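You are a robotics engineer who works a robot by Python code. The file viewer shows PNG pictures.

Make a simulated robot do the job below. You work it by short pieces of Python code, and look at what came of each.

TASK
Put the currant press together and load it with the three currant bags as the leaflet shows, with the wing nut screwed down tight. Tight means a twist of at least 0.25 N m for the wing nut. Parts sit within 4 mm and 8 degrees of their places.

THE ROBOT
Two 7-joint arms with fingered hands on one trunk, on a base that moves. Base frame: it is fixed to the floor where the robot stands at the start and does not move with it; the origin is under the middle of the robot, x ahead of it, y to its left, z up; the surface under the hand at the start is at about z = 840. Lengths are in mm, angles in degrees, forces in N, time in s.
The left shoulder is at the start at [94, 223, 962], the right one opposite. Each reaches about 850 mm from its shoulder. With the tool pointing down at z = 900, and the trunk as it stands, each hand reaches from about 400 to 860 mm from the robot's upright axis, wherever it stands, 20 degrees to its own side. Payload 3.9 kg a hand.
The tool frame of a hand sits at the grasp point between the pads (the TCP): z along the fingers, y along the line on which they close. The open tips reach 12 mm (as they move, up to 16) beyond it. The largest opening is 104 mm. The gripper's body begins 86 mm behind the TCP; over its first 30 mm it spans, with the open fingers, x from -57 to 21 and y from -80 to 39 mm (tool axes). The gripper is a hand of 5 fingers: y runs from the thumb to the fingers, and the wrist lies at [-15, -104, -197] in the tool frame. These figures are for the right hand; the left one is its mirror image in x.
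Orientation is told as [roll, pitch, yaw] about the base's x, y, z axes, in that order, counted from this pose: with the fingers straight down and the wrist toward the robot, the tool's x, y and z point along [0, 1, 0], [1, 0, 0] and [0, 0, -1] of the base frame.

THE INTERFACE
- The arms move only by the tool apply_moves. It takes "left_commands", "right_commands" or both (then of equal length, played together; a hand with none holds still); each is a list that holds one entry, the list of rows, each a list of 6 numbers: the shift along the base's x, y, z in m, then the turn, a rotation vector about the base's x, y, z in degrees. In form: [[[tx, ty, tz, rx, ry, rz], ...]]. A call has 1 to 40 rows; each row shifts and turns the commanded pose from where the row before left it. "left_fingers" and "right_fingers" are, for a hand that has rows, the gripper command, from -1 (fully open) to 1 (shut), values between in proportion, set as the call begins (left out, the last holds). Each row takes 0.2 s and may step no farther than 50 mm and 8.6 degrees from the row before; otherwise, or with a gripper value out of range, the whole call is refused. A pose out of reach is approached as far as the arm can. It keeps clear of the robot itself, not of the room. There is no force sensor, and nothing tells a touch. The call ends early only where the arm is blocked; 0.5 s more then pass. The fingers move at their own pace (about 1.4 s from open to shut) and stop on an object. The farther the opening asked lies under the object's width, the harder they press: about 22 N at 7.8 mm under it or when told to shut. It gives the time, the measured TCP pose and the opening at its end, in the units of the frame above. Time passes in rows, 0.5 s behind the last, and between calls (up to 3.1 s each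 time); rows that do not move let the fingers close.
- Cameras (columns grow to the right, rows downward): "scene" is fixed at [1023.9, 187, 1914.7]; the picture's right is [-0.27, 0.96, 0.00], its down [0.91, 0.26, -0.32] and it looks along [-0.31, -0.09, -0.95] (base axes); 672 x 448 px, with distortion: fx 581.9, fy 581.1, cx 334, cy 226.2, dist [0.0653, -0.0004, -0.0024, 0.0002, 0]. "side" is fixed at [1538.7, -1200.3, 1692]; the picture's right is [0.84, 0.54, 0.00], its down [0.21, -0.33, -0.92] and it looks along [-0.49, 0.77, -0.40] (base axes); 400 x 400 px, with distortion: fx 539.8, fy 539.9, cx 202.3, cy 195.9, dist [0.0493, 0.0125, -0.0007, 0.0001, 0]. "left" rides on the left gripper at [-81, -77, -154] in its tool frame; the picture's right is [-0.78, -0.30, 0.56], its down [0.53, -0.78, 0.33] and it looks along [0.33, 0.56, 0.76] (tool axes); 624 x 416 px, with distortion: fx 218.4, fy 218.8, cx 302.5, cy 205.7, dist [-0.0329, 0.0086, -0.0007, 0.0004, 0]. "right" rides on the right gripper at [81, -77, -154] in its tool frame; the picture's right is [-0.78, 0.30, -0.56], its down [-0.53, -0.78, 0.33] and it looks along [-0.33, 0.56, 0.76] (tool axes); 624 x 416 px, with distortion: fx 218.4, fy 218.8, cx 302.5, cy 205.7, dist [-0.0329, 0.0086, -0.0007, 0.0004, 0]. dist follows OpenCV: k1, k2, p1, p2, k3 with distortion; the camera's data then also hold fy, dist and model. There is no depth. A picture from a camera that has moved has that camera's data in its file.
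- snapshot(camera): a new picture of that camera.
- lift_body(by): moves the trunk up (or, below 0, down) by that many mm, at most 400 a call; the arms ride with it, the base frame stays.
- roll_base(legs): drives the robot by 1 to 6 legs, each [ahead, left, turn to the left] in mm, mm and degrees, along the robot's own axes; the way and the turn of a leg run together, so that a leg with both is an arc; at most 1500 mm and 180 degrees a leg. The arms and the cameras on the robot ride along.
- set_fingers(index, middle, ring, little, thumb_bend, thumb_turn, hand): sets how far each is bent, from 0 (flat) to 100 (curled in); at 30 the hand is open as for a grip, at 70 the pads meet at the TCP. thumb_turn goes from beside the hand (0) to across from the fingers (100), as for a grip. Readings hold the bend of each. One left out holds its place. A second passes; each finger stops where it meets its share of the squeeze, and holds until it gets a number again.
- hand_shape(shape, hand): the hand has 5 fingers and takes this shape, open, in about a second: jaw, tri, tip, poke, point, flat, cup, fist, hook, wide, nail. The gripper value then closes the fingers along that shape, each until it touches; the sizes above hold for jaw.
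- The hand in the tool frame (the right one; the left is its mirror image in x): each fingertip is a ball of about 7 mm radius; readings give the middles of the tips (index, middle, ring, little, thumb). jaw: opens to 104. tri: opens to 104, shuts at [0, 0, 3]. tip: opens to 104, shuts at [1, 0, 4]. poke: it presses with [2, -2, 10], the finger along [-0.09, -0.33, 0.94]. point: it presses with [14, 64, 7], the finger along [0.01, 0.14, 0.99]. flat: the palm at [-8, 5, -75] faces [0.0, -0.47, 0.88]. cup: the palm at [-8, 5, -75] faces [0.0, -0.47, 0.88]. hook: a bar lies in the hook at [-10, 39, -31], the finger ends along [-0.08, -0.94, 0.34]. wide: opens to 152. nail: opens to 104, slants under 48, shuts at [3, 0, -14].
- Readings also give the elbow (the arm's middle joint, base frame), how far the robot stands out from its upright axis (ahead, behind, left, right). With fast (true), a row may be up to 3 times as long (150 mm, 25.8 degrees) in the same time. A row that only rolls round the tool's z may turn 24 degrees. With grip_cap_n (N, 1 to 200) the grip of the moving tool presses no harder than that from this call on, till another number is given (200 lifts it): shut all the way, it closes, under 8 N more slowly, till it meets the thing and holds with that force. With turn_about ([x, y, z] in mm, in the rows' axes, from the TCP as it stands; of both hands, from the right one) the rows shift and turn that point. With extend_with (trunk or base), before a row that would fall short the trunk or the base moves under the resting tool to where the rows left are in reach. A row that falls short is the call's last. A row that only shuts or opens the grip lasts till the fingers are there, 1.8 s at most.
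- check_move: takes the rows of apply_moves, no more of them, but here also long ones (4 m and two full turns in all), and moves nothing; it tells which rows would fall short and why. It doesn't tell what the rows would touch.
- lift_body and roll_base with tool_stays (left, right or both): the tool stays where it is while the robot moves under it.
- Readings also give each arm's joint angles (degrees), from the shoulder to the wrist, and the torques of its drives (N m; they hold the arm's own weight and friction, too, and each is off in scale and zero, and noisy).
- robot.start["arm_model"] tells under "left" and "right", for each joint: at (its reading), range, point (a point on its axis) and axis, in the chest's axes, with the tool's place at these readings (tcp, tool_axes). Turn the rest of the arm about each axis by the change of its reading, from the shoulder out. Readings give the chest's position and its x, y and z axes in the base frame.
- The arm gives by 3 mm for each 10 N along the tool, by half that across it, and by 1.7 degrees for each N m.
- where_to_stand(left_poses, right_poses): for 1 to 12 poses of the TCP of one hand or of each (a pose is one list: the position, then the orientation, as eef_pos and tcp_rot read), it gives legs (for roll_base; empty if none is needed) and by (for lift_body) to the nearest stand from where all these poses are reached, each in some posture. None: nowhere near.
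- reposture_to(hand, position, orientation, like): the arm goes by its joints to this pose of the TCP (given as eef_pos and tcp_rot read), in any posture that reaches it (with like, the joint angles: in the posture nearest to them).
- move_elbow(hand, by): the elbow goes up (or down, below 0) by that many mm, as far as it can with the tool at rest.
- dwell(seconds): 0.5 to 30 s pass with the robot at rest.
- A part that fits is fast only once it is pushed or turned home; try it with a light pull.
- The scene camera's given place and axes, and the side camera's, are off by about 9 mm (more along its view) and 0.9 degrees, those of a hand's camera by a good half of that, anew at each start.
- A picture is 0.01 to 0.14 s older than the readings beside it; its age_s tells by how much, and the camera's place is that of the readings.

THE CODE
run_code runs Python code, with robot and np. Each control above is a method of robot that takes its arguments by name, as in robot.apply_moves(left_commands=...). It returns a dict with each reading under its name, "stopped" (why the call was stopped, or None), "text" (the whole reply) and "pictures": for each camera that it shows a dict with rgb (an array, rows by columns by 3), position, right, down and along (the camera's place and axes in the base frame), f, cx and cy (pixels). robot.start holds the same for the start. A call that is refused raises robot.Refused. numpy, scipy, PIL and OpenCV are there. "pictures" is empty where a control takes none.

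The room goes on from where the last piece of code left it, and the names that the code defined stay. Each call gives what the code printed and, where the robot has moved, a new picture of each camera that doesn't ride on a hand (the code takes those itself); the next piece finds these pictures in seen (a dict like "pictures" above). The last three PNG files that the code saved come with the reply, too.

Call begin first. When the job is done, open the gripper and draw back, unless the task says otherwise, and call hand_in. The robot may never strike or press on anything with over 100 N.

Request:
begin()

```text
The code runs in /workdir/runs/start0.
clock: 0.0
left_eef_pos: [432.1, 373.2, 1196.6]
left_tcp_rot: [-0.1, 0.1, -0.1]
left_opening: 103.6
left_shape: jaw
left_bend: [30.0, 30.0, 30.0, 30.0, 30.0, 97.0]
left_fingertips: [[-5.8, 58.1, 2.8], [11.3, 59.5, 3.6], [27.6, 60.3, 0.5], [42.9, 57.5, -19.0], [0.2, -59.3, 2.1]]
left_joint angles: [165.2, 55.1, -83.8, 76.9, 97.0, -115.3, 24.1]
left_joint torques: [8.43, -8.24, 3.29, -1.37, -0.29, 0.65, -0.02]
left_elbow: [198.4, 480.2, 1135.6]
right_eef_pos: [579.5, -98.5, 1131.5]
right_tcp_rot: [-0.1, 0.1, 0.0]
right_opening: 103.5
right_shape: jaw
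right_bend: [30.0, 30.0, 30.0, 30.0, 30.0, 97.0]
right_fingertips: [[5.6, 58.5, 2.7], [-10.3, 59.2, 3.5], [-28.0, 59.0, -0.6], [-43.5, 56.9, -18.4], [0.1, -60.0, 1.4]]
right_joint angles: [137.2, 18.8, -63.8, 70.0, -105.2, 109.7, -133.0]
right_joint torques: [14.9, -0.1, 5.29, -1.5, -0.48, -0.68, -0.06]
right_elbow: [361.5, -312.7, 1128.7]
trunk travel left (down, up): [-100.0, 291.0]
robot x, y, heading: [-3.2, -2.8, 0.3]
stands out: [655.0, 446.0, 547.0, 390.0]
chest position: [58.8, 1.0, 972.6]
chest axes: [[0.9546, -0.0004, -0.2978], [0.0, 1.0, -0.0013], [0.2978, 0.0012, 0.9546]]
at 0 s; pictures: scene, side
```

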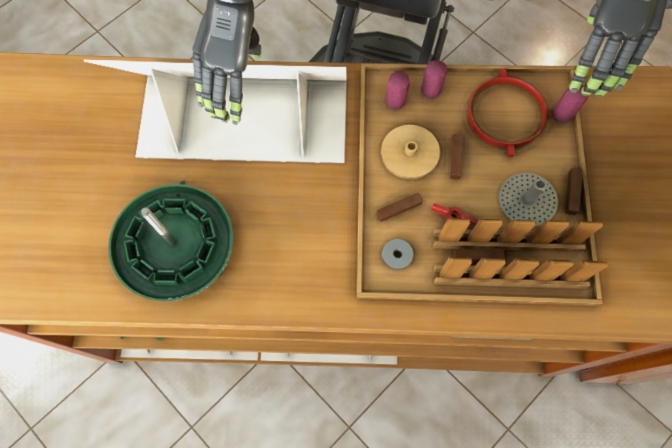

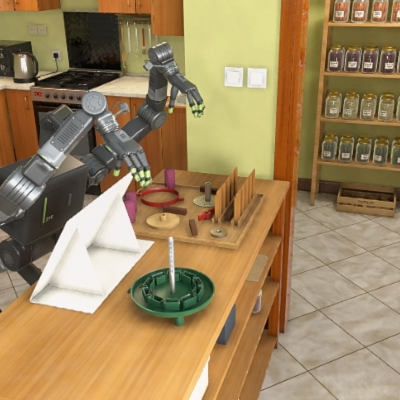

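```python
from PIL import Image
import cv2, os, json
print(os.getcwd())
print(robot.start.keys())
print(robot.start["arm_model"])
def snap(cam, name=None, scale=2):
    r = robot.snapshot(camera=cam)
    p = r["pictures"][cam]
    im = Image.fromarray(p["rgb"])
    im = im.resize((im.width*scale, im.height*scale), Image.LANCZOS)
    im.save((name or cam)+".png")
    return p
pl=snap("left"); pr=snap("right"); ps=snap("scene")
print({k:v for k,v in pl.items() if k!='rgb'})
print({k:v for k,v in ps.items() if k!='rgb'})
```

```text
/workdir/runs/start0
dict_keys(['stopped', 'text', 'clock', 'left_eef_pos', 'left_tcp_rot', 'left_opening', 'left_shape', 'left_bend', 'left_fingertips', 'left_joint angles', 'left_joint torques', 'left_elbow', 'right_eef_pos', 'right_tcp_rot', 'right_opening', 'right_shape', 'right_bend', 'right_fingertips', 'right_joint angles', 'right_joint torques', 'right_elbow', 'trunk travel left (down, up)', 'robot x, y, heading', 'stands out', 'chest position', 'chest axes', 'pictures', 'arm_model'])
{'left': {'at': [165.2, 55.12, -83.84, 76.93, 97.02, -115.33, 24.09], 'range': [[-66.0, 170.0], [-23.0, 147.0], [-147.0, 147.0], [2.0, 144.0], [-164.0, 164.0], [-115.0, 115.0], [-172.0, 172.0]], 'point': [[37.4, 152.3, 0.3], [37.3, 221.8, 0.4], [51.5, 302.4, 54.8], [86.7, 479.0, 198.2], [101.9, 461.8, 294.4], [129.2, 385.8, 483.5], [173.9, 385.9, 451.5]], 'axis': [[0.0004, -1.0, -0.0012], [-0.9675, -0.0007, 0.2531], [-0.1444, -0.8197, -0.5543], [0.9842, -0.0608, -0.1664], [-0.1327, 0.3694, -0.9198], [-0.2369, -0.9129, -0.3324], [-0.8131, -0.001, 0.5821]], 'slides': [False, False, False, False, False, False, False], 'tcp': [287.9, 371.1, 326.5], 'tool_axes': [[-0.0008, 1.0, 0.0006], [0.9542, 0.0006, 0.299], [0.299, 0.0008, -0.9542]]}, 'right': {'at': [137.17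, 18.84, -63.84, 70.02, -105.16, 109.75, -133.02], 'range': [[-66.0, 170.0], [-23.0, 147.0], [-147.0, 147.0], [2.0, 144.0], [-164.0, 164.0], [-115.0, 115.0], [-172.0, 172.0]], 'point': [[37.5, -154.8, -0.1], [37.5, -224.3, -0.2], [100.6, -256.1, 68.2], [245.2, -313.3, 237.9], [267.7, -258.7, 317.1], [288.0, -117.3, 465.1], [332.7, -117.3, 433.0]], 'axis': [[0.0004, -1.0, -0.0012], [0.7351, 0.0011, -0.6779], [0.6417, -0.3235, 0.6954], [-0.7562, -0.4182, 0.5033], [0.0989, 0.6872, 0.7197], [-0.4265, 0.6827, -0.5933], [0.8128, 0.0015, -0.5826]], 'slides': [False, False, False, False, False, False, False], 'tcp': [446.6, -102.0, 308.0], 'tool_axes': [[-0.0008, 1.0, 0.0015], [0.9544, 0.0003, 0.2985], [0.2985, 0.0017, -0.9544]]}}
{'position': array([ 355.5,  292.9, 1350.5]), 'right': array([-0.2963, -0.7776, -0.5546]), 'down': array([-0.7776,  0.5336, -0.3328]), 'along': array([ 0.5547,  0.3326, -0.7627]), 'f': 218.4, 'cx': 302.5, 'cy': 205.7, 'fy': 218.8, 'dist': array([-0.0329,  0.0086, -0.0007,  0.0004,  0.    ]), 'model': 'radial', 'age_s': 0.09}
{'position': array([1023.9,  187. , 1914.7]), 'right': array([-0.2717,  0.9624,  0.    ]), 'down': array([ 0.9113,  0.2573, -0.3215]), 'along': array([-0.3094, -0.0873, -0.9469]), 'f': 581.9, 'cx': 334.0, 'cy': 226.2, 'fy': 581.1, 'dist': array([ 0.0653, -0.0004, -0.0024,  0.0002,  0.    ]), 'model': 'radial', 'age_s': 0.072}
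at 0 s; pictures: left.png, right.png, scene.png
```

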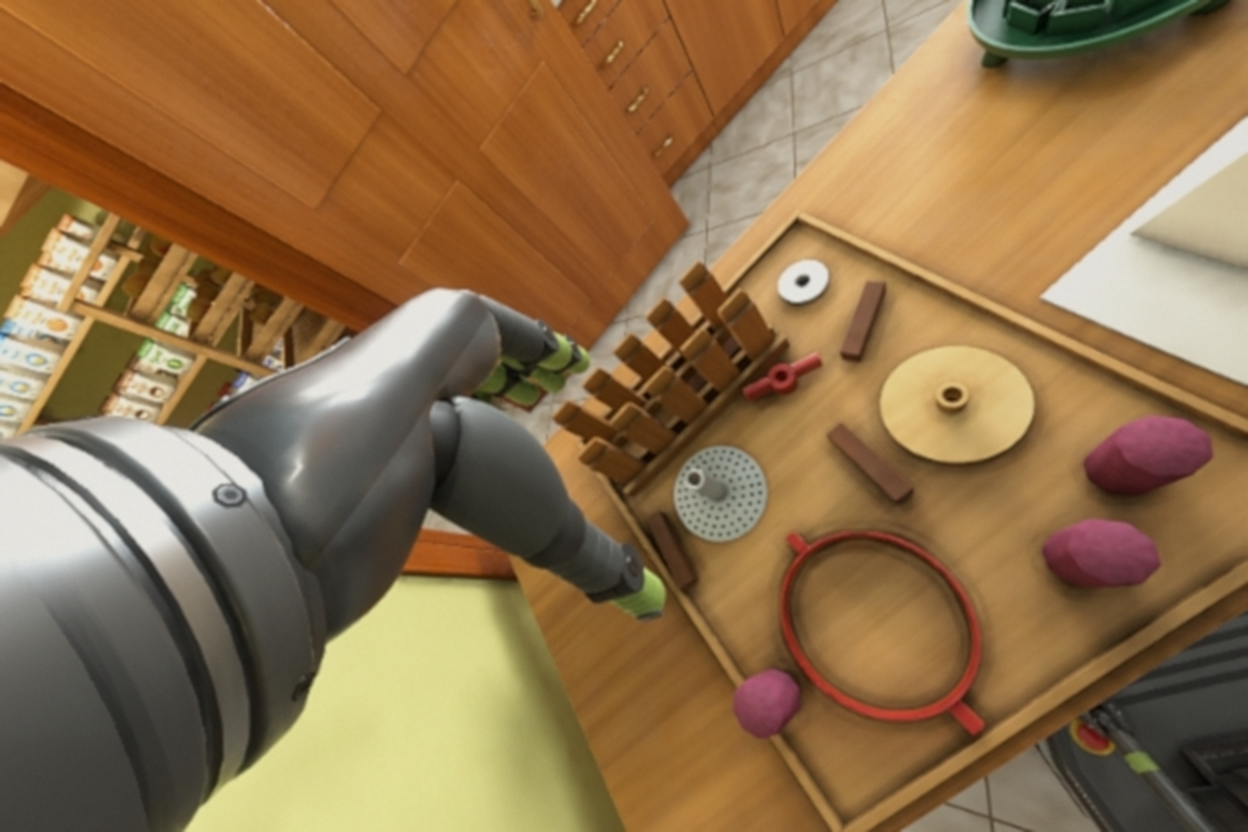

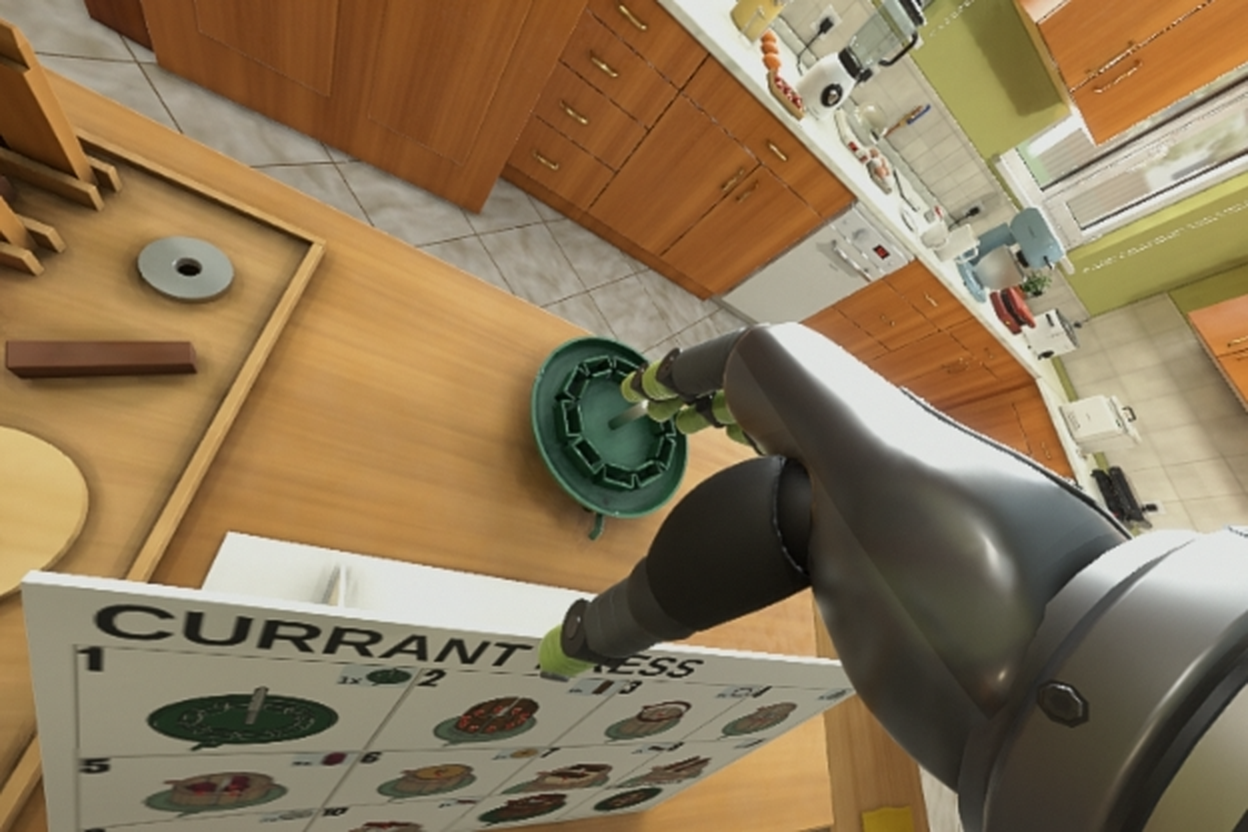

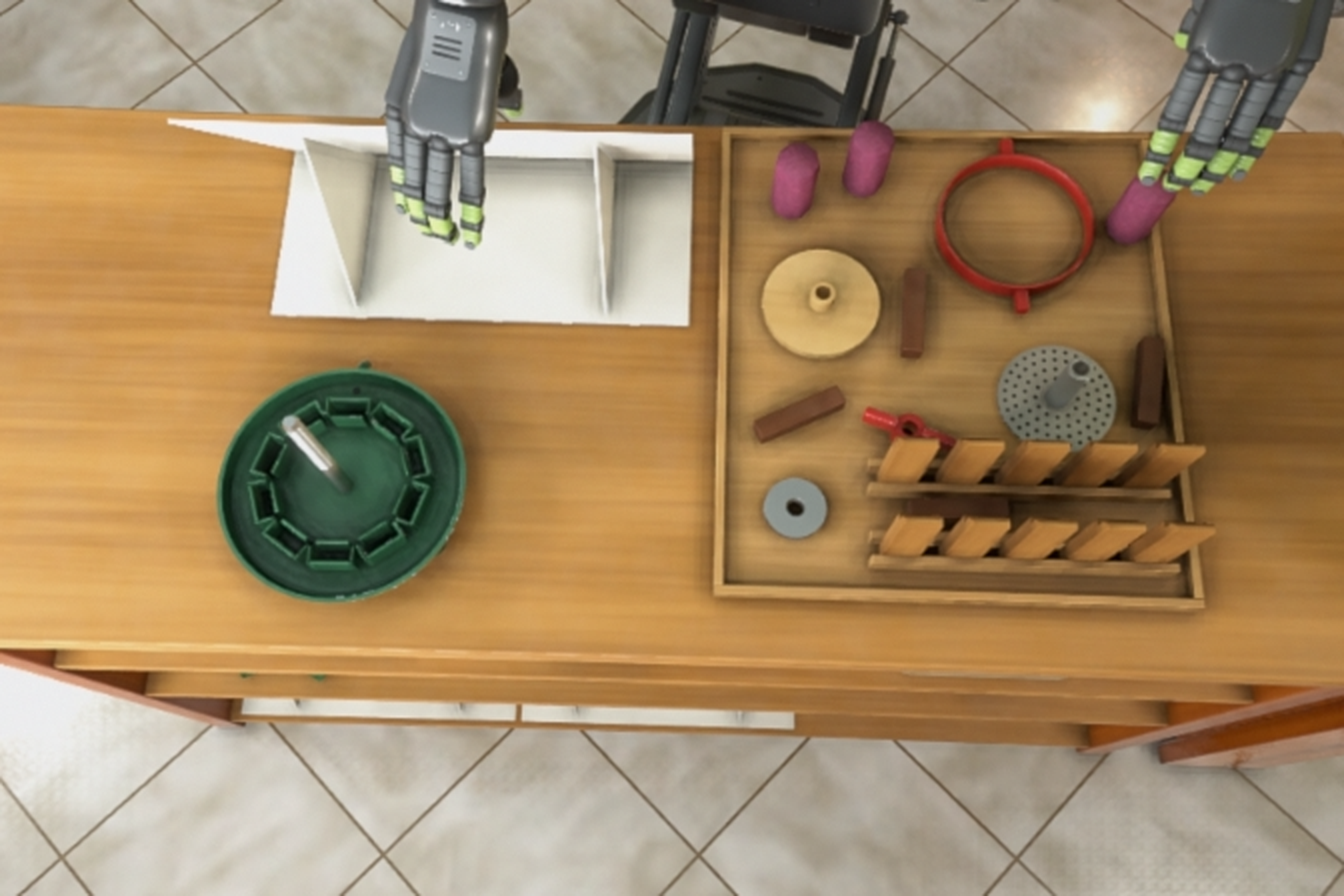

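```python
from scipy.spatial.transform import Rotation as Rot
np.set_printoptions(precision=1, suppress=True, linewidth=160)
def camK(p):
    return np.array([[p['f'],0,p['cx']],[0,p.get('fy',p['f']),p['cy']],[0,0,1.]])
def camR(p):  # rows: right, down, along
    return np.array([p['right'],p['down'],p['along']],float)
def ray(p,u,v,s=1):
    # (u,v) in picture scaled by s
    u=(u+0.5)/s-0.5; v=(v+0.5)/s-0.5
    x=cv2.undistortPoints(np.array([[[u,v]]],float),camK(p),np.array(p['dist'],float))[0,0]
    d=camR(p).T@np.array([x[0],x[1],1.]); return d/np.linalg.norm(d)
def onz(p,u,v,z,s=1):
    d=ray(p,u,v,s); o=np.array(p['position'],float); return o+d*(z-o[2])/d[2]
def proj(p,X,s=1):
    X=np.atleast_2d(np.array(X,float)); Xc=(X-np.array(p['position']))@camR(p).T
    uv,_=cv2.projectPoints(Xc.reshape(-1,1,3),np.zeros(3),np.zeros(3),camK(p),np.array(p['dist'],float))
    uv=(uv.reshape(-1,2)+0.5)*s-0.5
    return uv if len(uv)>1 else uv[0]
def tri(obs):
    A=np.zeros((3,3));b=np.zeros(3)
    rs=[]
    for o in obs:
        p,u,v=o[:3]; s=o[3] if len(o)>3 else 1
        d=ray(p,u,v,s); M=np.eye(3)-np.outer(d,d); A+=M; b+=M@np.array(p['position']); rs.append((M,np.array(p['position'])))
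    X=np.linalg.solve(A,b)
    return X,[float(np.round(np.linalg.norm(M@(X-o)),1)) for M,o in rs]
R0=np.array([[0,1,0],[1,0,0],[0,0,-1.]]).T
def rpy2R(r): return Rot.from_euler('xyz',r,degrees=True).as_matrix()@R0
def R2rpy(R): return Rot.from_matrix(R@R0.T).as_euler('xyz',degrees=True)
for name,(u,v,z) in dict(base=(343,487,860),leafL=(692,135,1080),leafR=(168,120,1080),standfarL=(690,325,840),standfarR=(272,315,840),tableNear1=(100,106,840),tableNear2=(1300,133,840),tablefar1=(20,648,840),tablefar2=(1320,685,840),
     tray1=(722,130,855),tray2=(714,595,855),tray3=(1203,607,855),hoop=(1015,226,850),plate=(821,303,850),washer=(795,508,848),sieve=(1057,400,848)).items():
    print(name,onz(ps,u,v,z,2))
pside=snap("side",scale=3)
print(tri([(ps,692,135,2),(pr,25,572,2)]))
print(tri([(ps,168,120,2),(pr,843,660,2)]))
print(tri([(ps,795,508,2),(pr,187,267,2),(pl,803,282,2)]))
print(robot.start['text'])
```

```text
base [ 795.6 -196.4  860. ]
leafL [ 477.7   53.1 1080. ]
leafR [ 585.  -364.7 1080. ]
standfarL [535.2  71.7 840. ]
standfarR [ 640.3 -336.1  840. ]
tableNear1 [ 463.3 -597.1  840. ]
tableNear2 [153.2 628.3 840. ]
tablefar1 [1012.8 -426.1  840. ]
tablefar2 [726.6 709.1 840. ]
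tray1 [316.1  45.8 855. ]
tray2 [799.7 167.4 855. ]
tray3 [688.8 596.6 855. ]
hoop [343.3 363.8 850. ]
plate [480.7 193.3 850. ]
washer [696.1 219.6 848. ]
sieve [520.2 438.6 848. ]
(array([ 481.1,   50.4, 1080.2]), [4.0, 4.0])
(array([ 587.5, -361.9, 1081.2]), [2.1, 2.1])
(array([697.7, 205.7, 858.8]), [13.7, 9.0, 11.4])
clock: 0.0
left_eef_pos: [432.1, 373.2, 1196.6]
left_tcp_rot: [-0.1, 0.1, -0.1]
left_opening: 103.6
left_shape: jaw
left_bend: [30.0, 30.0, 30.0, 30.0, 30.0, 97.0]
left_fingertips: [[-5.8, 58.1, 2.8], [11.3, 59.5, 3.6], [27.6, 60.3, 0.5], [42.9, 57.5, -19.0], [0.2, -59.3, 2.1]]
left_joint angles: [165.2, 55.1, -83.8, 76.9, 97.0, -115.3, 24.1]
left_joint torques: [8.43, -8.24, 3.29, -1.37, -0.29, 0.65, -0.02]
left_elbow: [198.4, 480.2, 1135.6]
right_eef_pos: [579.5, -98.5, 1131.5]
right_tcp_rot: [-0.1, 0.1, 0.0]
right_opening: 103.5
right_shape: jaw
right_bend: [30.0, 30.0, 30.0, 30.0, 30.0, 97.0]
right_fingertips: [[5.6, 58.5, 2.7], [-10.3, 59.2, 3.5], [-28.0, 59.0, -0.6], [-43.5, 56.9, -18.4], [0.1, -60.0, 1.4]]
right_joint angles: [137.2, 18.8, -63.8, 70.0, -105.2, 109.7, -133.0]
right_joint torques: [14.9, -0.1, 5.29, -1.5, -0.48, -0.68, -0.06]
right_elbow: [361.5, -312.7, 1128.7]
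trunk travel left (down, up): [-100.0, 291.0]
robot x, y, heading: [-3.2, -2.8, 0.3]
stands out: [655.0, 446.0, 547.0, 390.0]
chest position: [58.8, 1.0, 972.6]
chest axes: [[0.9546, -0.0004, -0.2978], [0.0, 1.0, -0.0013], [0.2978, 0.0012, 0.9546]]
at 0 s; pictures: side.png
```

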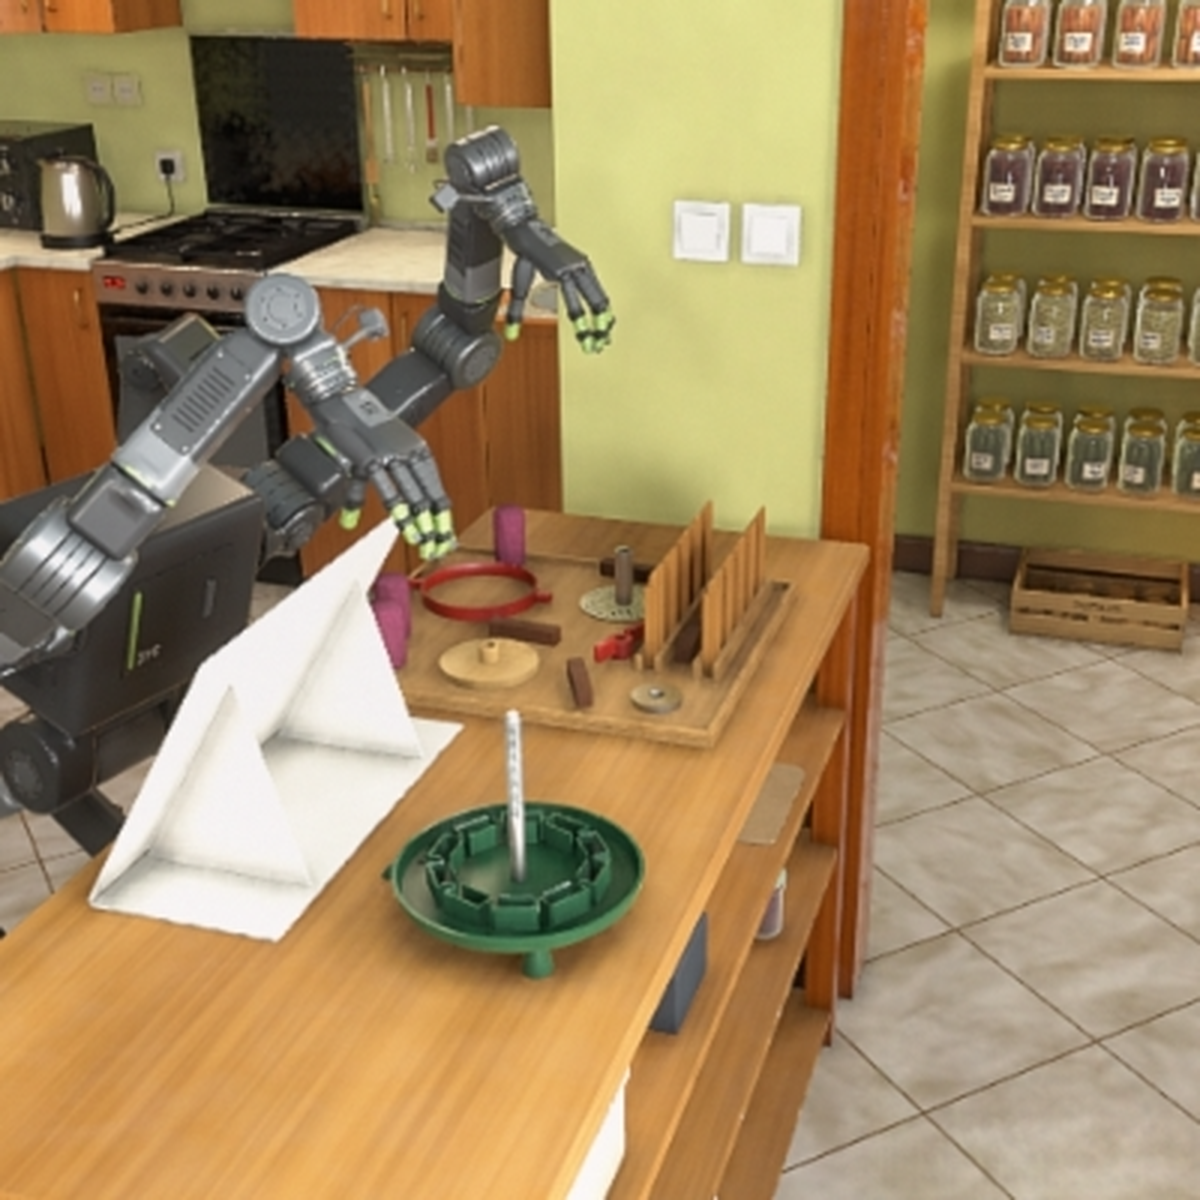

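```python
import time
for n,(u,v,z) in dict(stovebottom=(290,600,0),cab=(400,575,0),counterfront1=(560,320,900),counterfront2=(270,285,900),stoveL=(95,262,900),counterL=(0,262,900),wallcorner=(562,510,840),tableEnd=(868,545,840),tableEndNear=(497,505,840),doorpost=(850,995,0)).items():
    print(n,onz(pside,u,v,z,3))
print('spindle top',tri([(ps,291,423,2),(pside,513,714,3)]))
print('spindle bottom',tri([(ps,343,487,2),(pside,518,878,3)]))
print('stave top',tri([(ps,1213,526,2),(pside,763,508,3)]))
print('leaf bottom R',onz(pside,90,905,840,3))
```

```text
stovebottom [-1218.3  1586.9     0. ]
cab [-1085.3  1868.9     0. ]
counterfront1 [-251.5 1422.1  900. ]
counterfront2 [-946.5 1334.7  900. ]
stoveL [-1433.8  1285.2   900. ]
counterL [-1607.   1165.4   900. ]
wallcorner [262. 669. 840.]
tableEnd [704.2 785.2 840. ]
tableEndNear [167.9 634.  840. ]
doorpost [687.1 877.4   0. ]
spindle top (array([ 794.7, -192.1, 1032.3]), [1.1, 1.1])
spindle bottom (array([ 797.5, -193.9,  865.9]), [0.6, 0.6])
stave top (array([651.3, 556.3, 957.7]), [1.2, 1.2])
leaf bottom R [ 472.  -405.3  840. ]
at 0 s; pictures: none, as the robot has not moved
```

```python
S={}
def upd(r,show=False):
    for k,v in r.items():
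        if k not in('pictures','text'): S[k]=v
    if r.get('stopped'): print('STOPPED:',r['stopped'])
    if show: print(r['text'])
    return r
upd(robot.start)
def pose(h): return np.array(S[h+'_eef_pos'],float), rpy2R(S[h+'_tcp_rot'])
def st(h=None):
    for hh in ([h] if h else ['left','right']):
        print(hh,'pos',S[hh+'_eef_pos'],'rot',S[hh+'_tcp_rot'],'open',S[hh+'_opening'],'q',S[hh+'_joint angles'],'elb',S[hh+'_elbow'])
    print('base',S['robot x, y, heading'],'trunk',S['trunk travel left (down, up)'],'t',S['clock'])
upd(robot.lift_body(by=60),True)
upd(robot.roll_base(legs=[[-260,0,0],[0,0,14]]),True)
```

```text
clock: 1.4
left_eef_pos: [433.2, 375.3, 1254.4]
left_tcp_rot: [-0.3, 0.1, -0.1]
left_opening: 103.6
left_shape: jaw
left_bend: [30.0, 30.0, 30.0, 30.0, 30.0, 97.0]
left_fingertips: [[-5.8, 58.1, 2.8], [11.3, 59.5, 3.6], [27.6, 60.3, 0.5], [42.9, 57.5, -19.0], [0.2, -59.3, 2.1]]
left_joint angles: [149.7, 54.0, -75.3, 75.7, 91.2, -115.1, 23.1]
left_joint torques: [10.38, -7.74, 3.79, -1.25, -0.35, 0.57, -0.06]
left_elbow: [198.6, 477.2, 1197.2]
right_eef_pos: [579.9, -99.5, 1189.9]
right_tcp_rot: [-0.2, 0.2, 0.0]
right_opening: 104.0
right_shape: jaw
right_bend: [30.0, 30.0, 30.0, 30.0, 30.0, 97.0]
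right_fingertips: [[5.6, 58.5, 2.7], [-10.3, 59.2, 3.5], [-28.0, 59.0, -0.6], [-43.5, 56.9, -18.4], [0.1, -60.0, 1.4]]
right_joint angles: [133.3, 18.8, -73.9, 65.1, -100.3, 101.5, -135.5]
right_joint torques: [15.29, -0.59, 5.92, -2.21, -0.49, -0.61, -0.07]
right_elbow: [326.7, -312.1, 1210.0]
trunk travel left (down, up): [-160.0, 231.0]
robot x, y, heading: [-3.2, -2.8, 0.3]
stands out: [657.0, 428.0, 547.0, 385.0]
chest position: [27.1, 0.9, 1041.0]
chest axes: [[0.9816, -0.0003, -0.1909], [0.0, 1.0, -0.0014], [0.1909, 0.0014, 0.9816]]
clock: 4.4
left_eef_pos: [78.7, 467.9, 1255.5]
left_tcp_rot: [-0.3, -0.1, 13.7]
left_opening: 103.6
left_shape: jaw
left_bend: [30.0, 30.0, 30.0, 30.0, 30.0, 97.0]
left_fingertips: [[-5.8, 58.1, 2.8], [11.3, 59.5, 3.6], [27.6, 60.3, 0.5], [42.9, 57.5, -19.0], [0.2, -59.3, 2.1]]
left_joint angles: [149.8, 54.0, -75.3, 75.7, 91.2, -115.1, 23.1]
left_joint torques: [9.58, -7.35, 3.35, -1.23, -0.32, 0.71, -0.05]
left_elbow: [-174.0, 511.6, 1194.4]
right_eef_pos: [333.5, 41.9, 1191.3]
right_tcp_rot: [-0.3, 0.0, 13.9]
right_opening: 104.0
right_shape: jaw
right_bend: [30.0, 30.0, 30.0, 30.0, 30.0, 97.0]
right_fingertips: [[5.6, 58.5, 2.7], [-10.3, 59.2, 3.5], [-28.0, 59.0, -0.6], [-43.5, 56.9, -18.4], [0.1, -60.0, 1.4]]
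right_joint angles: [133.5, 18.8, -73.8, 65.2, -100.3, 101.6, -135.4]
right_joint torques: [14.43, -0.59, 5.65, -1.89, -0.5, -0.71, -0.1]
right_elbow: [137.6, -223.3, 1207.8]
trunk travel left (down, up): [-161.0, 231.0]
robot x, y, heading: [-251.9, 2.7, 13.7]
stands out: [655.0, 428.0, 547.0, 385.0]
chest position: [-227.4, 7.5, 1043.1]
chest axes: [[0.9535, 0.2336, -0.1902], [-0.2383, 0.9712, -0.0015], [0.1844, 0.0468, 0.9817]]
at 4 s; pictures: scene, side
```

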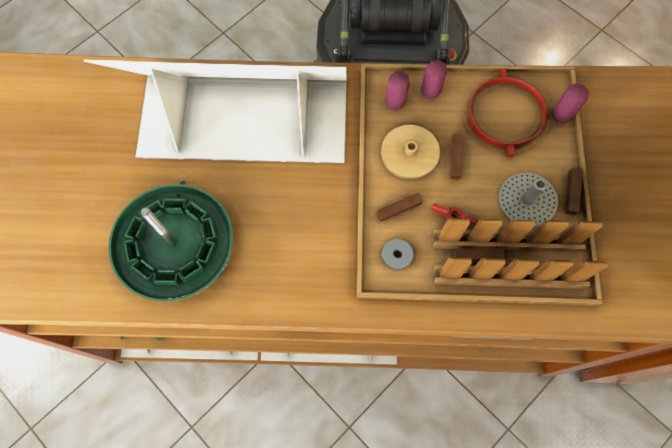

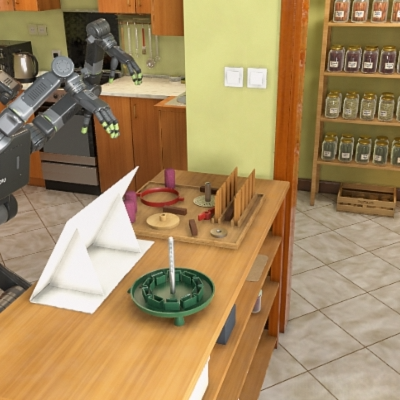

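```python
TH=14.2
TB=Rot.from_euler('z',TH,degrees=True).as_matrix()   # table -> base
def toT(X): return np.array(X,float)@TB
def toB(X): return np.array(X,float)@TB.T
def camT(p):
    q=dict(p)
    for k in('position','right','down','along'): q[k]=toT(p[k])
    return q
def pose(h): return toT(S[h+'_eef_pos']), TB.T@rpy2R(S[h+'_tcp_rot'])
def RR(roll=0,pitch=0,yaw=0): return rpy2R([roll,pitch,yaw])
def st(h=None):
    for hh in ([h] if h else ['left','right']):
        p,R=pose(hh)
        print(hh,'posT',p,'rotT',R2rpy(R),'open',S[hh+'_opening'],'q',S[hh+'_joint angles'],'elbT',toT(S[hh+'_elbow']))
    b=S['robot x, y, heading']
    print('baseT',toT([b[0],b[1],0])[:2],round(b[2]-TH,1),'trunk',S['trunk travel left (down, up)'],'t',S['clock'])
def mkrows(p0,R0_,p1,R1,step=40,rstep=7,n=None):
    d=toB(np.array(p1,float)-p0); rv=toB(Rot.from_matrix(R1@R0_.T).as_rotvec(degrees=True))
    if n is None: n=int(max(1,np.ceil(np.linalg.norm(d)/step),np.ceil(np.linalg.norm(rv)/rstep)))
    return [list(map(float,np.r_[d/n/1000,rv/n]))]*n
def path_rows(h,wps,step=40,rstep=7):
    p,R=pose(h); rows=[]
    for w in wps:
        p1=np.array(w[0],float); R1=w[1] if w[1] is not None else R
        rows+=mkrows(p,R,p1,R1,w[2] if len(w)>2 else step,rstep); p,R=p1,R1
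    return rows
def send(h,rows,fing=None,**kw):
    r=None
    for i in range(0,len(rows),40):
        a={h+'_commands':[rows[i:i+40]]}
        if fing is not None: a[h+'_fingers']=fing
        r=upd(robot.apply_moves(**a,**kw))
        if r.get('stopped'): break
    return r
def goto(h,p,R=None,step=40,rstep=7,fing=None,**kw):
    return send(h,path_rows(h,[(p,R)],step,rstep),fing,**kw)
def check(h,wps):
    rows=path_rows(h,wps,step=1000,rstep=90)
    r=robot.check_move(**{h+'_commands':[rows]}); return r['text']
PICS={}
def snap(cam,name=None,scale=2,save=True):
    r=robot.snapshot(camera=cam); p=camT(r["pictures"][cam])
    if cam in('left','right'):
        p['tcp']=pose(cam); p['hand']=cam
    p['cam']=cam
    if name: PICS[name]=p
    if save:
        im=Image.fromarray(p["rgb"]); im=im.resize((im.width*scale,im.height*scale),Image.LANCZOS); im.save((name or cam)+".png")
    return p
ps,pr,pl,pside=[camT(x) for x in(ps,pr,pl,pside)]
st()
upd(robot.hand_shape(shape='fist',hand='right'))
print(check('right',[([300,-300,1150],RR(0,-30,0)),([335,-363,1015],RR(0,-41,0))]))
```

```text
left posT [ 191.1  434.3 1255.5] rotT [-0.3 -0.1 -0.5] open 103.6 q [149.8, 54.0, -75.3, 75.7, 91.2, -115.1, 23.1] elbT [ -43.2  538.7 1194.4]
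right posT [ 333.6  -41.2 1191.3] rotT [-0.3  0.  -0.3] open 104.0 q [133.5, 18.8, -73.8, 65.2, -100.3, 101.6, -135.4] elbT [  78.6 -250.2 1207.8]
baseT [-243.5   64.4] -0.5 trunk [-161.0, 231.0] t 4.4
every row is in reach
right fingertips at the last pose, as now bent (base frame): [[373.0, -275.0, 1053.0], [376.0, -290.0, 1050.0], [374.0, -306.0, 1054.0], [374.0, -319.0, 1057.0], [411.0, -249.0, 1045.0]]
at 6 s; pictures: scene, side
```

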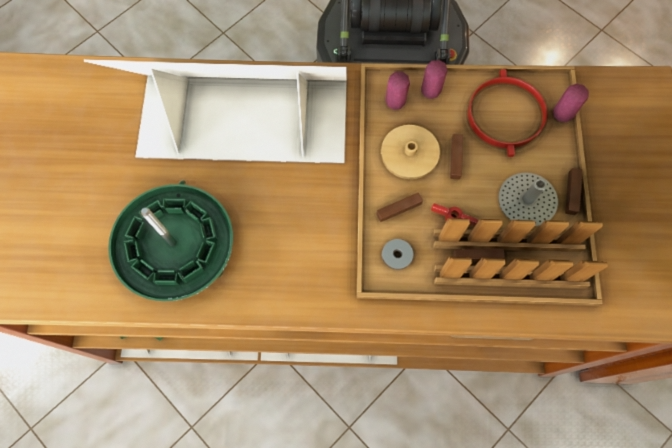

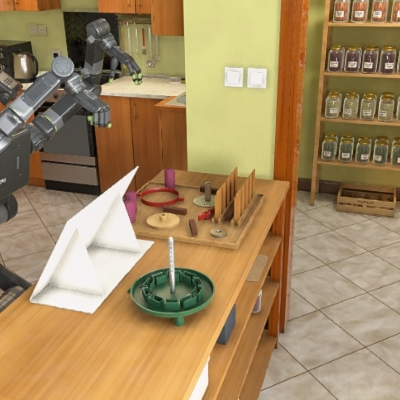

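```python
send('right',path_rows('right',[([300,-300,1150],RR(0,-30,0)),([335,-363,1015],RR(0,-41,0))]))
st('right')
p=snap('right','leaf0')
def rectify(p,O,U,V,w,h,res=3):
    # plane origin O (top-left), unit dirs U (right), V (down); w,h mm
    xs,ys=np.meshgrid(np.arange(int(w*res))/res,np.arange(int(h*res))/res)
    X=np.array(O)+xs[...,None]*np.array(U)+ys[...,None]*np.array(V)
    Xc=(X-p['position'])@camR(p).T
    z=np.maximum(Xc[...,2],1e-3); x=Xc[...,0]/z; y=Xc[...,1]/z; r2=x*x+y*y
    k1,k2,p1,p2,k3=p['dist']; f=1+k1*r2+k2*r2*r2
    xd=x*f+2*p1*x*y+p2*(r2+2*x*x); yd=y*f+p1*(r2+2*y*y)+2*p2*x*y
    u=(xd*p['f']+p['cx']).astype(np.float32); v=(yd*p.get('fy',p['f'])+p['cy']).astype(np.float32)
    return cv2.remap(p['rgb'],u,v,cv2.INTER_CUBIC)
LO=np.array([478,-69,1080.]); LU=np.array([0,-1,0.]); LV=np.array([-120,0,-240.]); LV/=np.linalg.norm(LV)
Image.fromarray(rectify(p,LO-10*LU-10*LV,LU,LV,450,290)).save('rect.png')
```

```text
right posT [ 331.9 -361.9 1015.7] rotT [  0.  -40.9  -0.2] open 0.0 q [97.3, 87.7, -74.5, 113.5, -134.3, 34.5, -130.7] elbT [-152.2 -491.4 1037.3]
baseT [-243.5   64.4] -0.5 trunk [-161.0, 231.0] t 9.4
at 9 s; pictures: scene, side, leaf0.png, rect.png
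```

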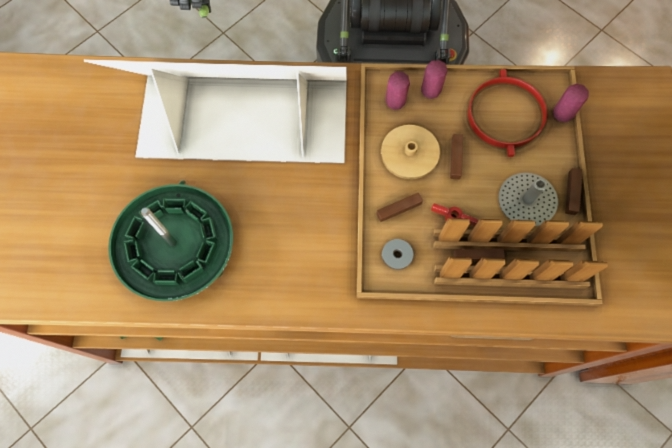

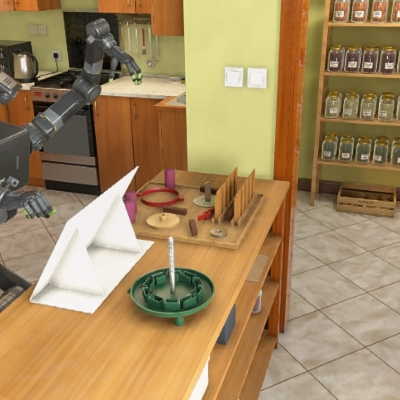

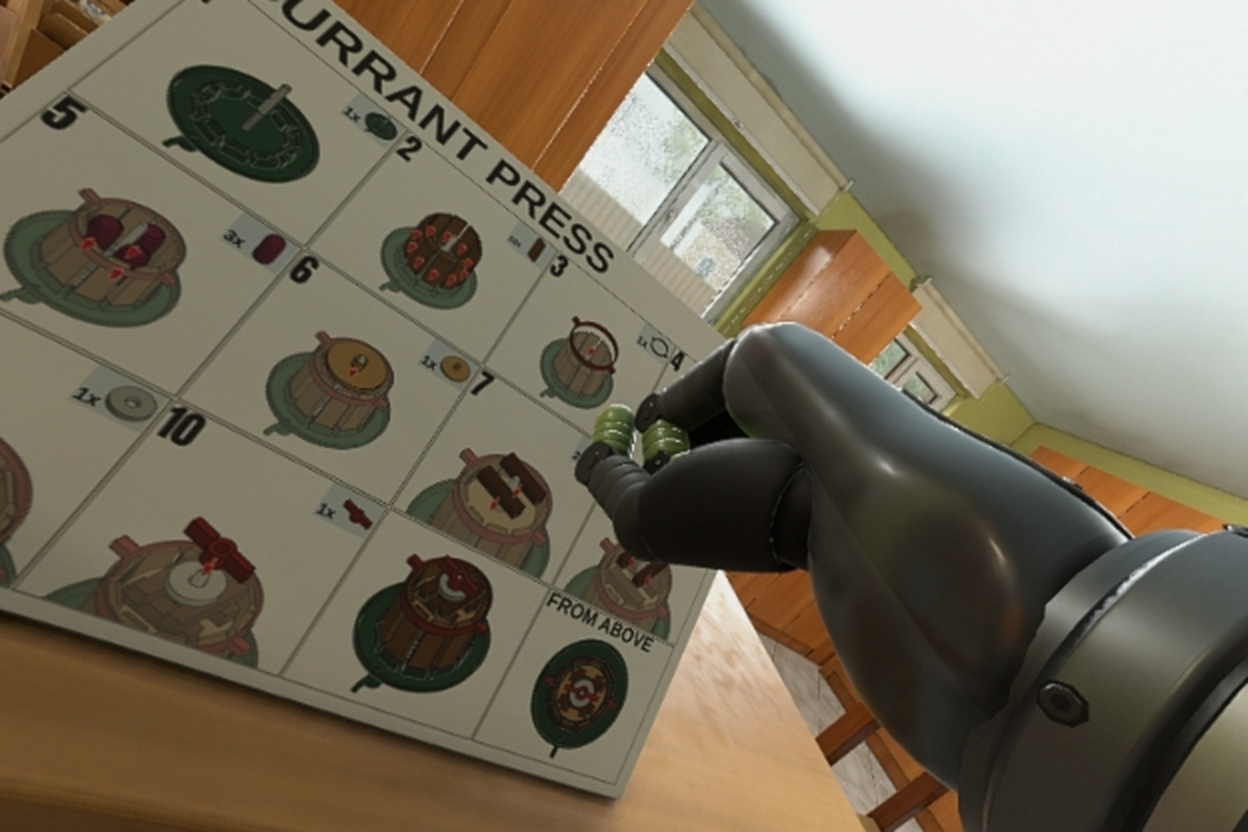

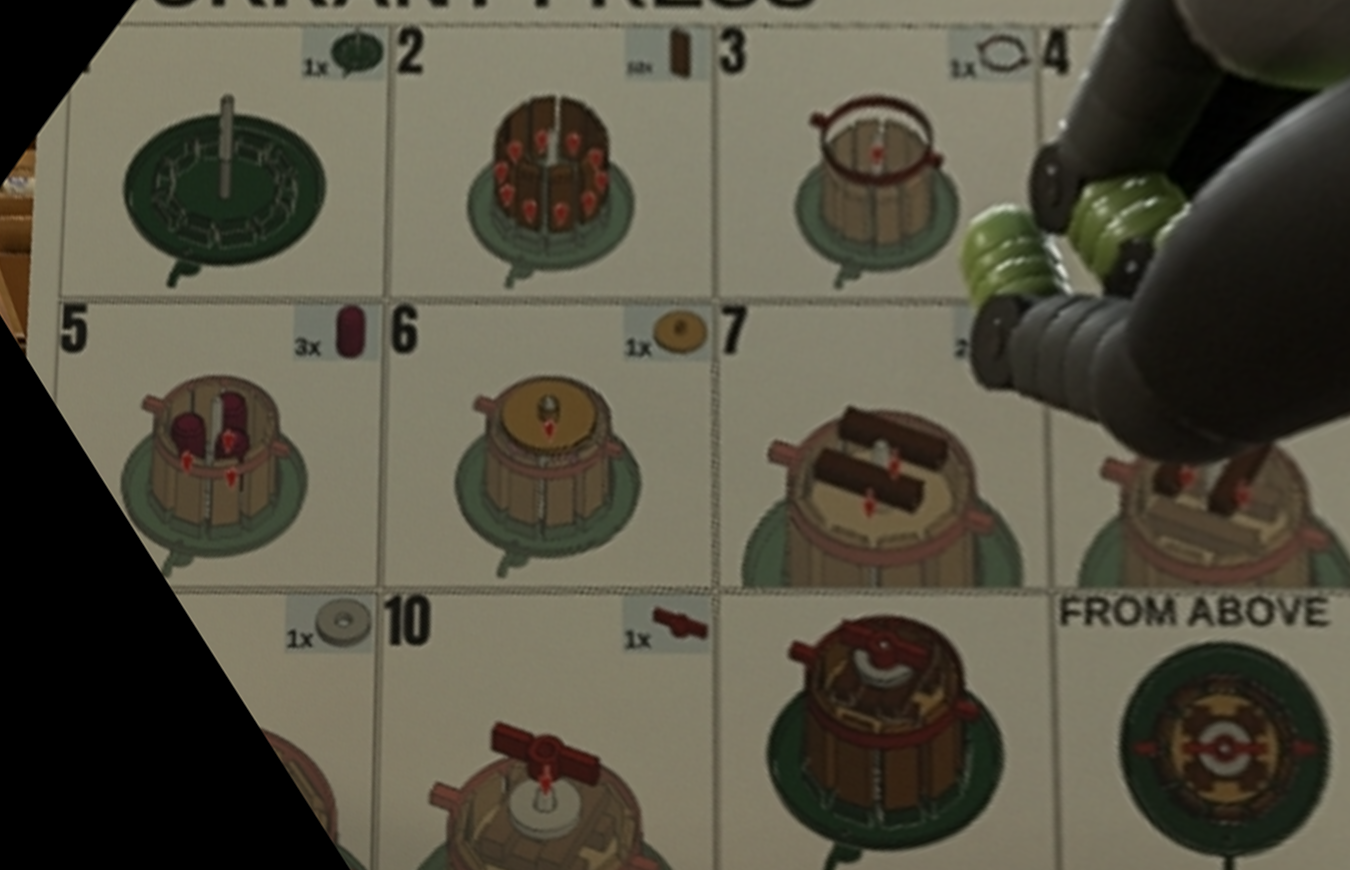

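```python
print(onz(p,618,797,842,2), onz(p,0,607,842,2))
goto('right',[330,-500,1030],RR(0,-41,0))
p1=snap('right','leaf1')
st('right')
```

```text
[ 329.9 -509.4  842. ] [ 329.7 -194.4  842. ]
right posT [ 331.6 -478.2 1027. ] rotT [  0.1 -40.9  -0.2] open 0.0 q [95.8, 91.2, -71.6, 94.7, -96.3, 25.5, -172.4] elbT [-170.5 -491.  1037.4]
baseT [-243.5   64.4] -0.5 trunk [-161.0, 231.0] t 10.7
at 11 s; pictures: scene, side, leaf1.png
```

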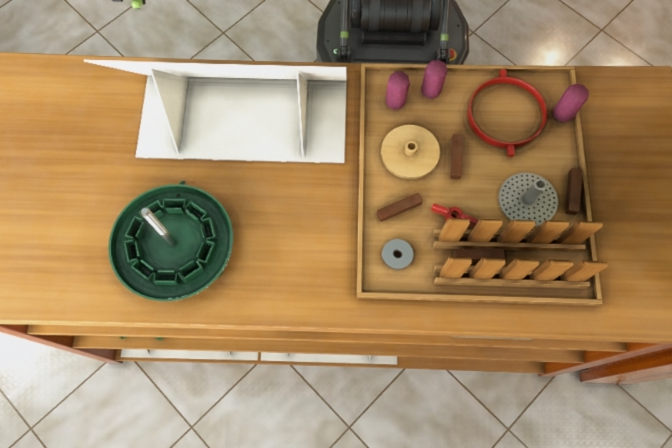

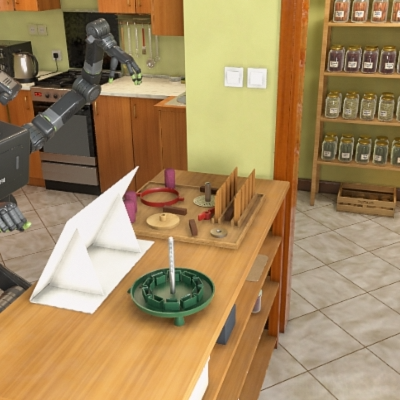

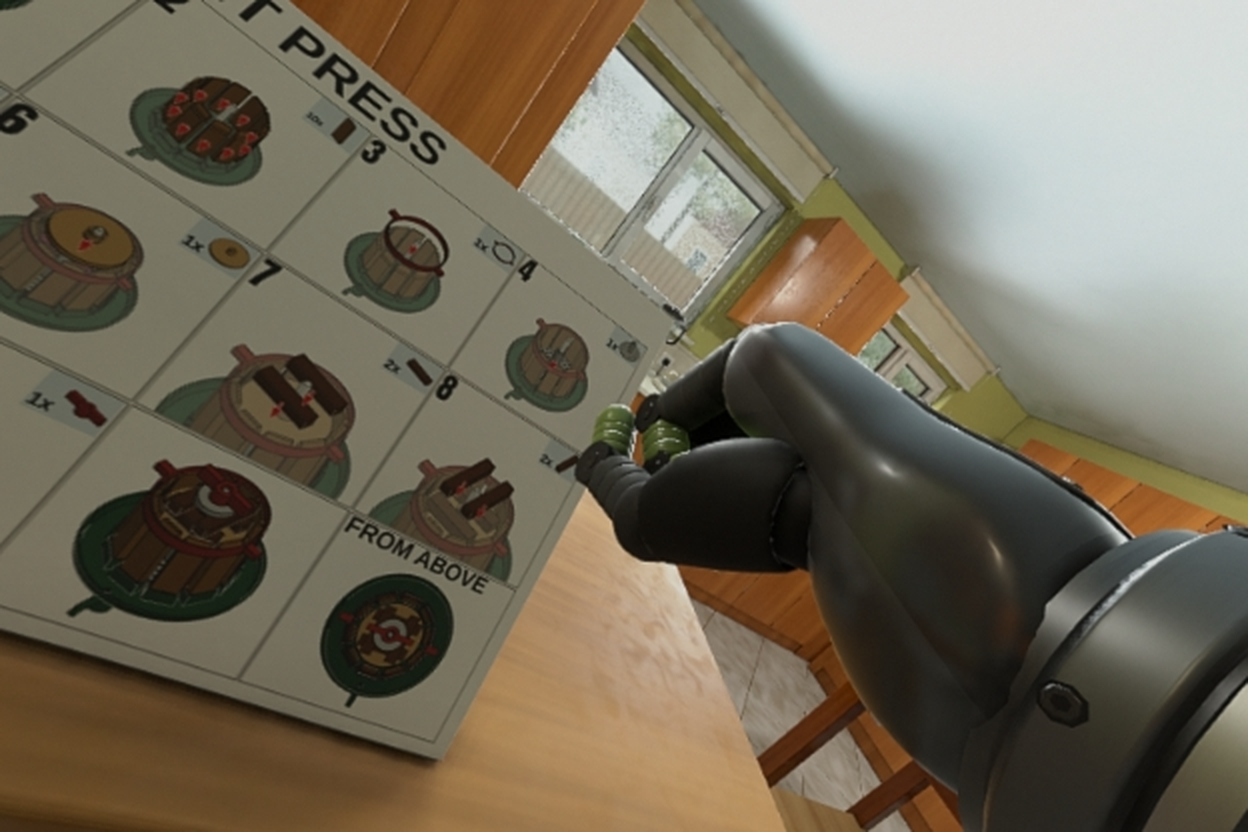

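```python
def send(h,rows,fing=None,**kw):
    r=None
    for i in range(0,len(rows),40):
        a={h+'_commands':[rows[i:i+40]]}
        if fing is not None: a[h+'_fingers']=fing
        r=upd(robot.apply_moves(**a,**kw))
        extra=[l for l in r['text'].split('\n') if l.split(':')[0] not in S]
        if extra: print('NOTE:',extra)
        if r.get('stopped'): break
    return r
p0=PICS['leaf0']
pts=[((486,363),(263,250)),((391,507),(134,402)),((557,249),(370,138)),((548,588),(345,509)),((618,797),(437,757)),((474,738),(240,681))]
Xs=[]
for a,b in pts:
    X,e=tri([(p0,*a,2),(p1,*b,2)]); print(X,e); Xs.append(X)
Xs=np.array(Xs); c=Xs.mean(0); n=np.linalg.svd(Xs-c)[2][2]; print(c,np.round(n,3).tolist())
```

```text
[ 412.9 -297.2 1009.1] [0.3, 0.3]
[ 373.5 -296.9  930.4] [1.0, 1.0]
[ 462.6 -295.6 1080.3] [1.2, 1.2]
[ 370.3 -394.3  930.7] [1.1, 1.1]
[ 325.3 -501.6  850.6] [0.9, 0.9]
[ 329.9 -398.   854.7] [0.4, 0.4]
[ 379.1 -363.9  942.6] [-0.865, 0.001, 0.502]
at 11 s; pictures: none, as the robot has not moved
```

```python
AM=robot.start['arm_model']
def fk_chest(h,q,full=False):
    m=AM[h]; T=np.eye(4); pts=[]; axs=[]
    for i in range(7):
        ax=np.array(m['axis'][i]); ax=ax/np.linalg.norm(ax); pt=np.array(m['point'][i])
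        pts.append(T[:3,:3]@pt+T[:3,3]); axs.append(T[:3,:3]@ax)
        Rj=Rot.from_rotvec(ax*np.radians(q[i]-m['at'][i])).as_matrix()
        Tj=np.eye(4); Tj[:3,:3]=Rj; Tj[:3,3]=pt-Rj@pt; T=T@Tj
    p=T[:3,:3]@np.array(m['tcp'])+T[:3,3]; R=T[:3,:3]@np.array(m['tool_axes']).T
    return (p,R,np.array(pts),np.array(axs)) if full else (p,R)
def chest(): return toT(S['chest position']), TB.T@np.array(S['chest axes']).T
def fk(h,q,ch=None):
    c,C=ch or chest(); p,R,pts,axs=fk_chest(h,q,True); return c+C@p, C@R, c+pts@C.T, axs@C.T
for h in('left','right'):
    p_,R_,pts_,_=fk(h,S[h+'_joint angles']); print(p_,R2rpy(R_),pose(h)[0],R2rpy(pose(h)[1]),pts_[3],toT(S[h+'_elbow']))
LN=np.array([0.865,0,-0.502]); LC=np.array([379,-297,942.6]); LV=np.array([-0.502,0,-0.865])
def leafpose(b,s,dist=155,yaw=-35):
    # camera foot at leaflet coords b, s(down along the slope from LC)
    R=RR(0,0,yaw); cam=LC+np.array([0,b-LC[1],0])+s*LV-dist*LN
    return cam-R@np.array([81,-77,-154]),R
for b,s in[(-150,-50),(-400,-140),(-400,-50),(-400,20)]:
    P,R=leafpose(b,s); print(P); print(check('right',[([300,-400,1040],RR(0,-20,0)),(P,R)]))
```

```text
[ 187.8  429.4 1258.4] [-0.2 -0.2 -0.5] [ 191.2  431.  1256.2] [-0.2 -0.1 -0.5] [ -46.   534.9 1195.7] [ -44.7  536.7 1195.7]
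[ 329.3 -479.6 1029. ] [  0.3 -41.1  -0.3] [ 331.6 -478.2 1027. ] [  0.1 -40.9  -0.2] [-173.9 -491.3 1038.5] [-170.5 -491.  1037.4]
[ 286.6 -260.5  909.7]
every row is in reach
right fingertips at the last pose, as now bent (base frame): [[340.0, -175.0, 969.0], [332.0, -188.0, 968.0], [324.0, -201.0, 974.0], [320.0, -213.0, 978.0], [367.0, -169.0, 930.0]]
[ 331.8 -510.5  987.5]
every row is in reach
right fingertips at the last pose, as now bent (base frame): [[445.0, -406.0, 1047.0], [438.0, -420.0, 1046.0], [430.0, -433.0, 1051.0], [425.0, -444.0, 1055.0], [472.0, -400.0, 1008.0]]
[ 286.6 -510.5  909.7]
every row is in reach
right fingertips at the last pose, as now bent (base frame): [[401.0, -417.0, 969.0], [394.0, -431.0, 968.0], [386.0, -444.0, 974.0], [381.0, -455.0, 978.0], [428.0, -412.0, 930.0]]
[ 251.5 -510.5  849.1]
every row is in reach
right fingertips at the last pose, as now bent (base frame): [[367.0, -426.0, 908.0], [360.0, -439.0, 907.0], [352.0, -452.0, 913.0], [347.0, -464.0, 917.0], [394.0, -420.0, 869.0]]
at 11 s; pictures: scene, side
```

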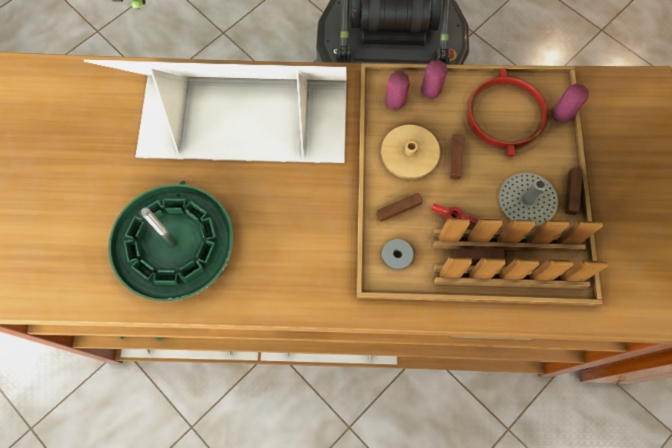

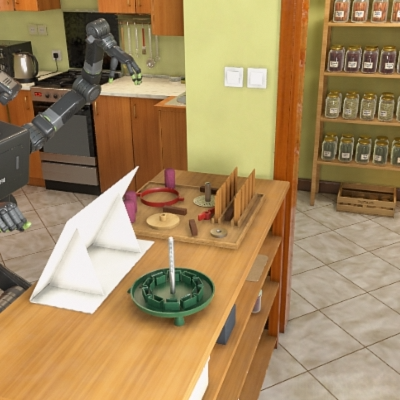

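```python
def panel(p,col,row,res=7,gain=1.7,w=115,h=100):
    O=LC+np.array([0,200-100*col+7,0])+LV*(-164+88*row-6)
    im=rectify(p,O,LU,LV,w,h,res).astype(float)*gain
    return np.clip(im,0,255).astype(np.uint8)
goto('right',[290,-450,1040],RR(0,-20,0))
ims=[]
for i,(b,s,c,r_) in enumerate([(-420,-170,3,0),(-420,-85,3,1),(-420,-5,3,2)]):
    P,R=leafpose(b,s,160); goto('right',P,R); st('right')
    q=snap('right','leafc%d'%i,save=(i==2)); ims.append(panel(q,c,r_,res=5))
Image.fromarray(np.hstack(ims)).save('panels.png')
```

```text
right posT [ 342.5 -531.  1017.9] rotT [ -0.1   0.3 -35.1] open 0.0 q [110.7, 61.2, -67.0, 59.1, -120.7, 86.7, -154.1] elbT [ -16.7 -440.9 1072.3]
baseT [-243.5   64.4] -0.5 trunk [-161.0, 231.0] t 13.5
right posT [ 301.7 -530.6  941.2] rotT [  0.1  -0.2 -35.2] open 0.0 q [98.8, 74.7, -67.7, 78.2, -116.8, 79.4, -144.4] elbT [ -80.5 -472.9 1035.7]
baseT [-243.5   64.4] -0.5 trunk [-161.0, 231.0] t 14.6
right posT [ 259.2 -530.   872.4] rotT [  0.1   0.  -34.6] open 0.0 q [89.2, 85.0, -70.7, 90.2, -115.2, 69.1, -137.8] elbT [-138.5 -486.9 1029.3]
baseT [-243.5   64.4] -0.5 trunk [-161.0, 231.0] t 15.6
at 16 s; pictures: scene, side, leafc2.png, panels.png
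```

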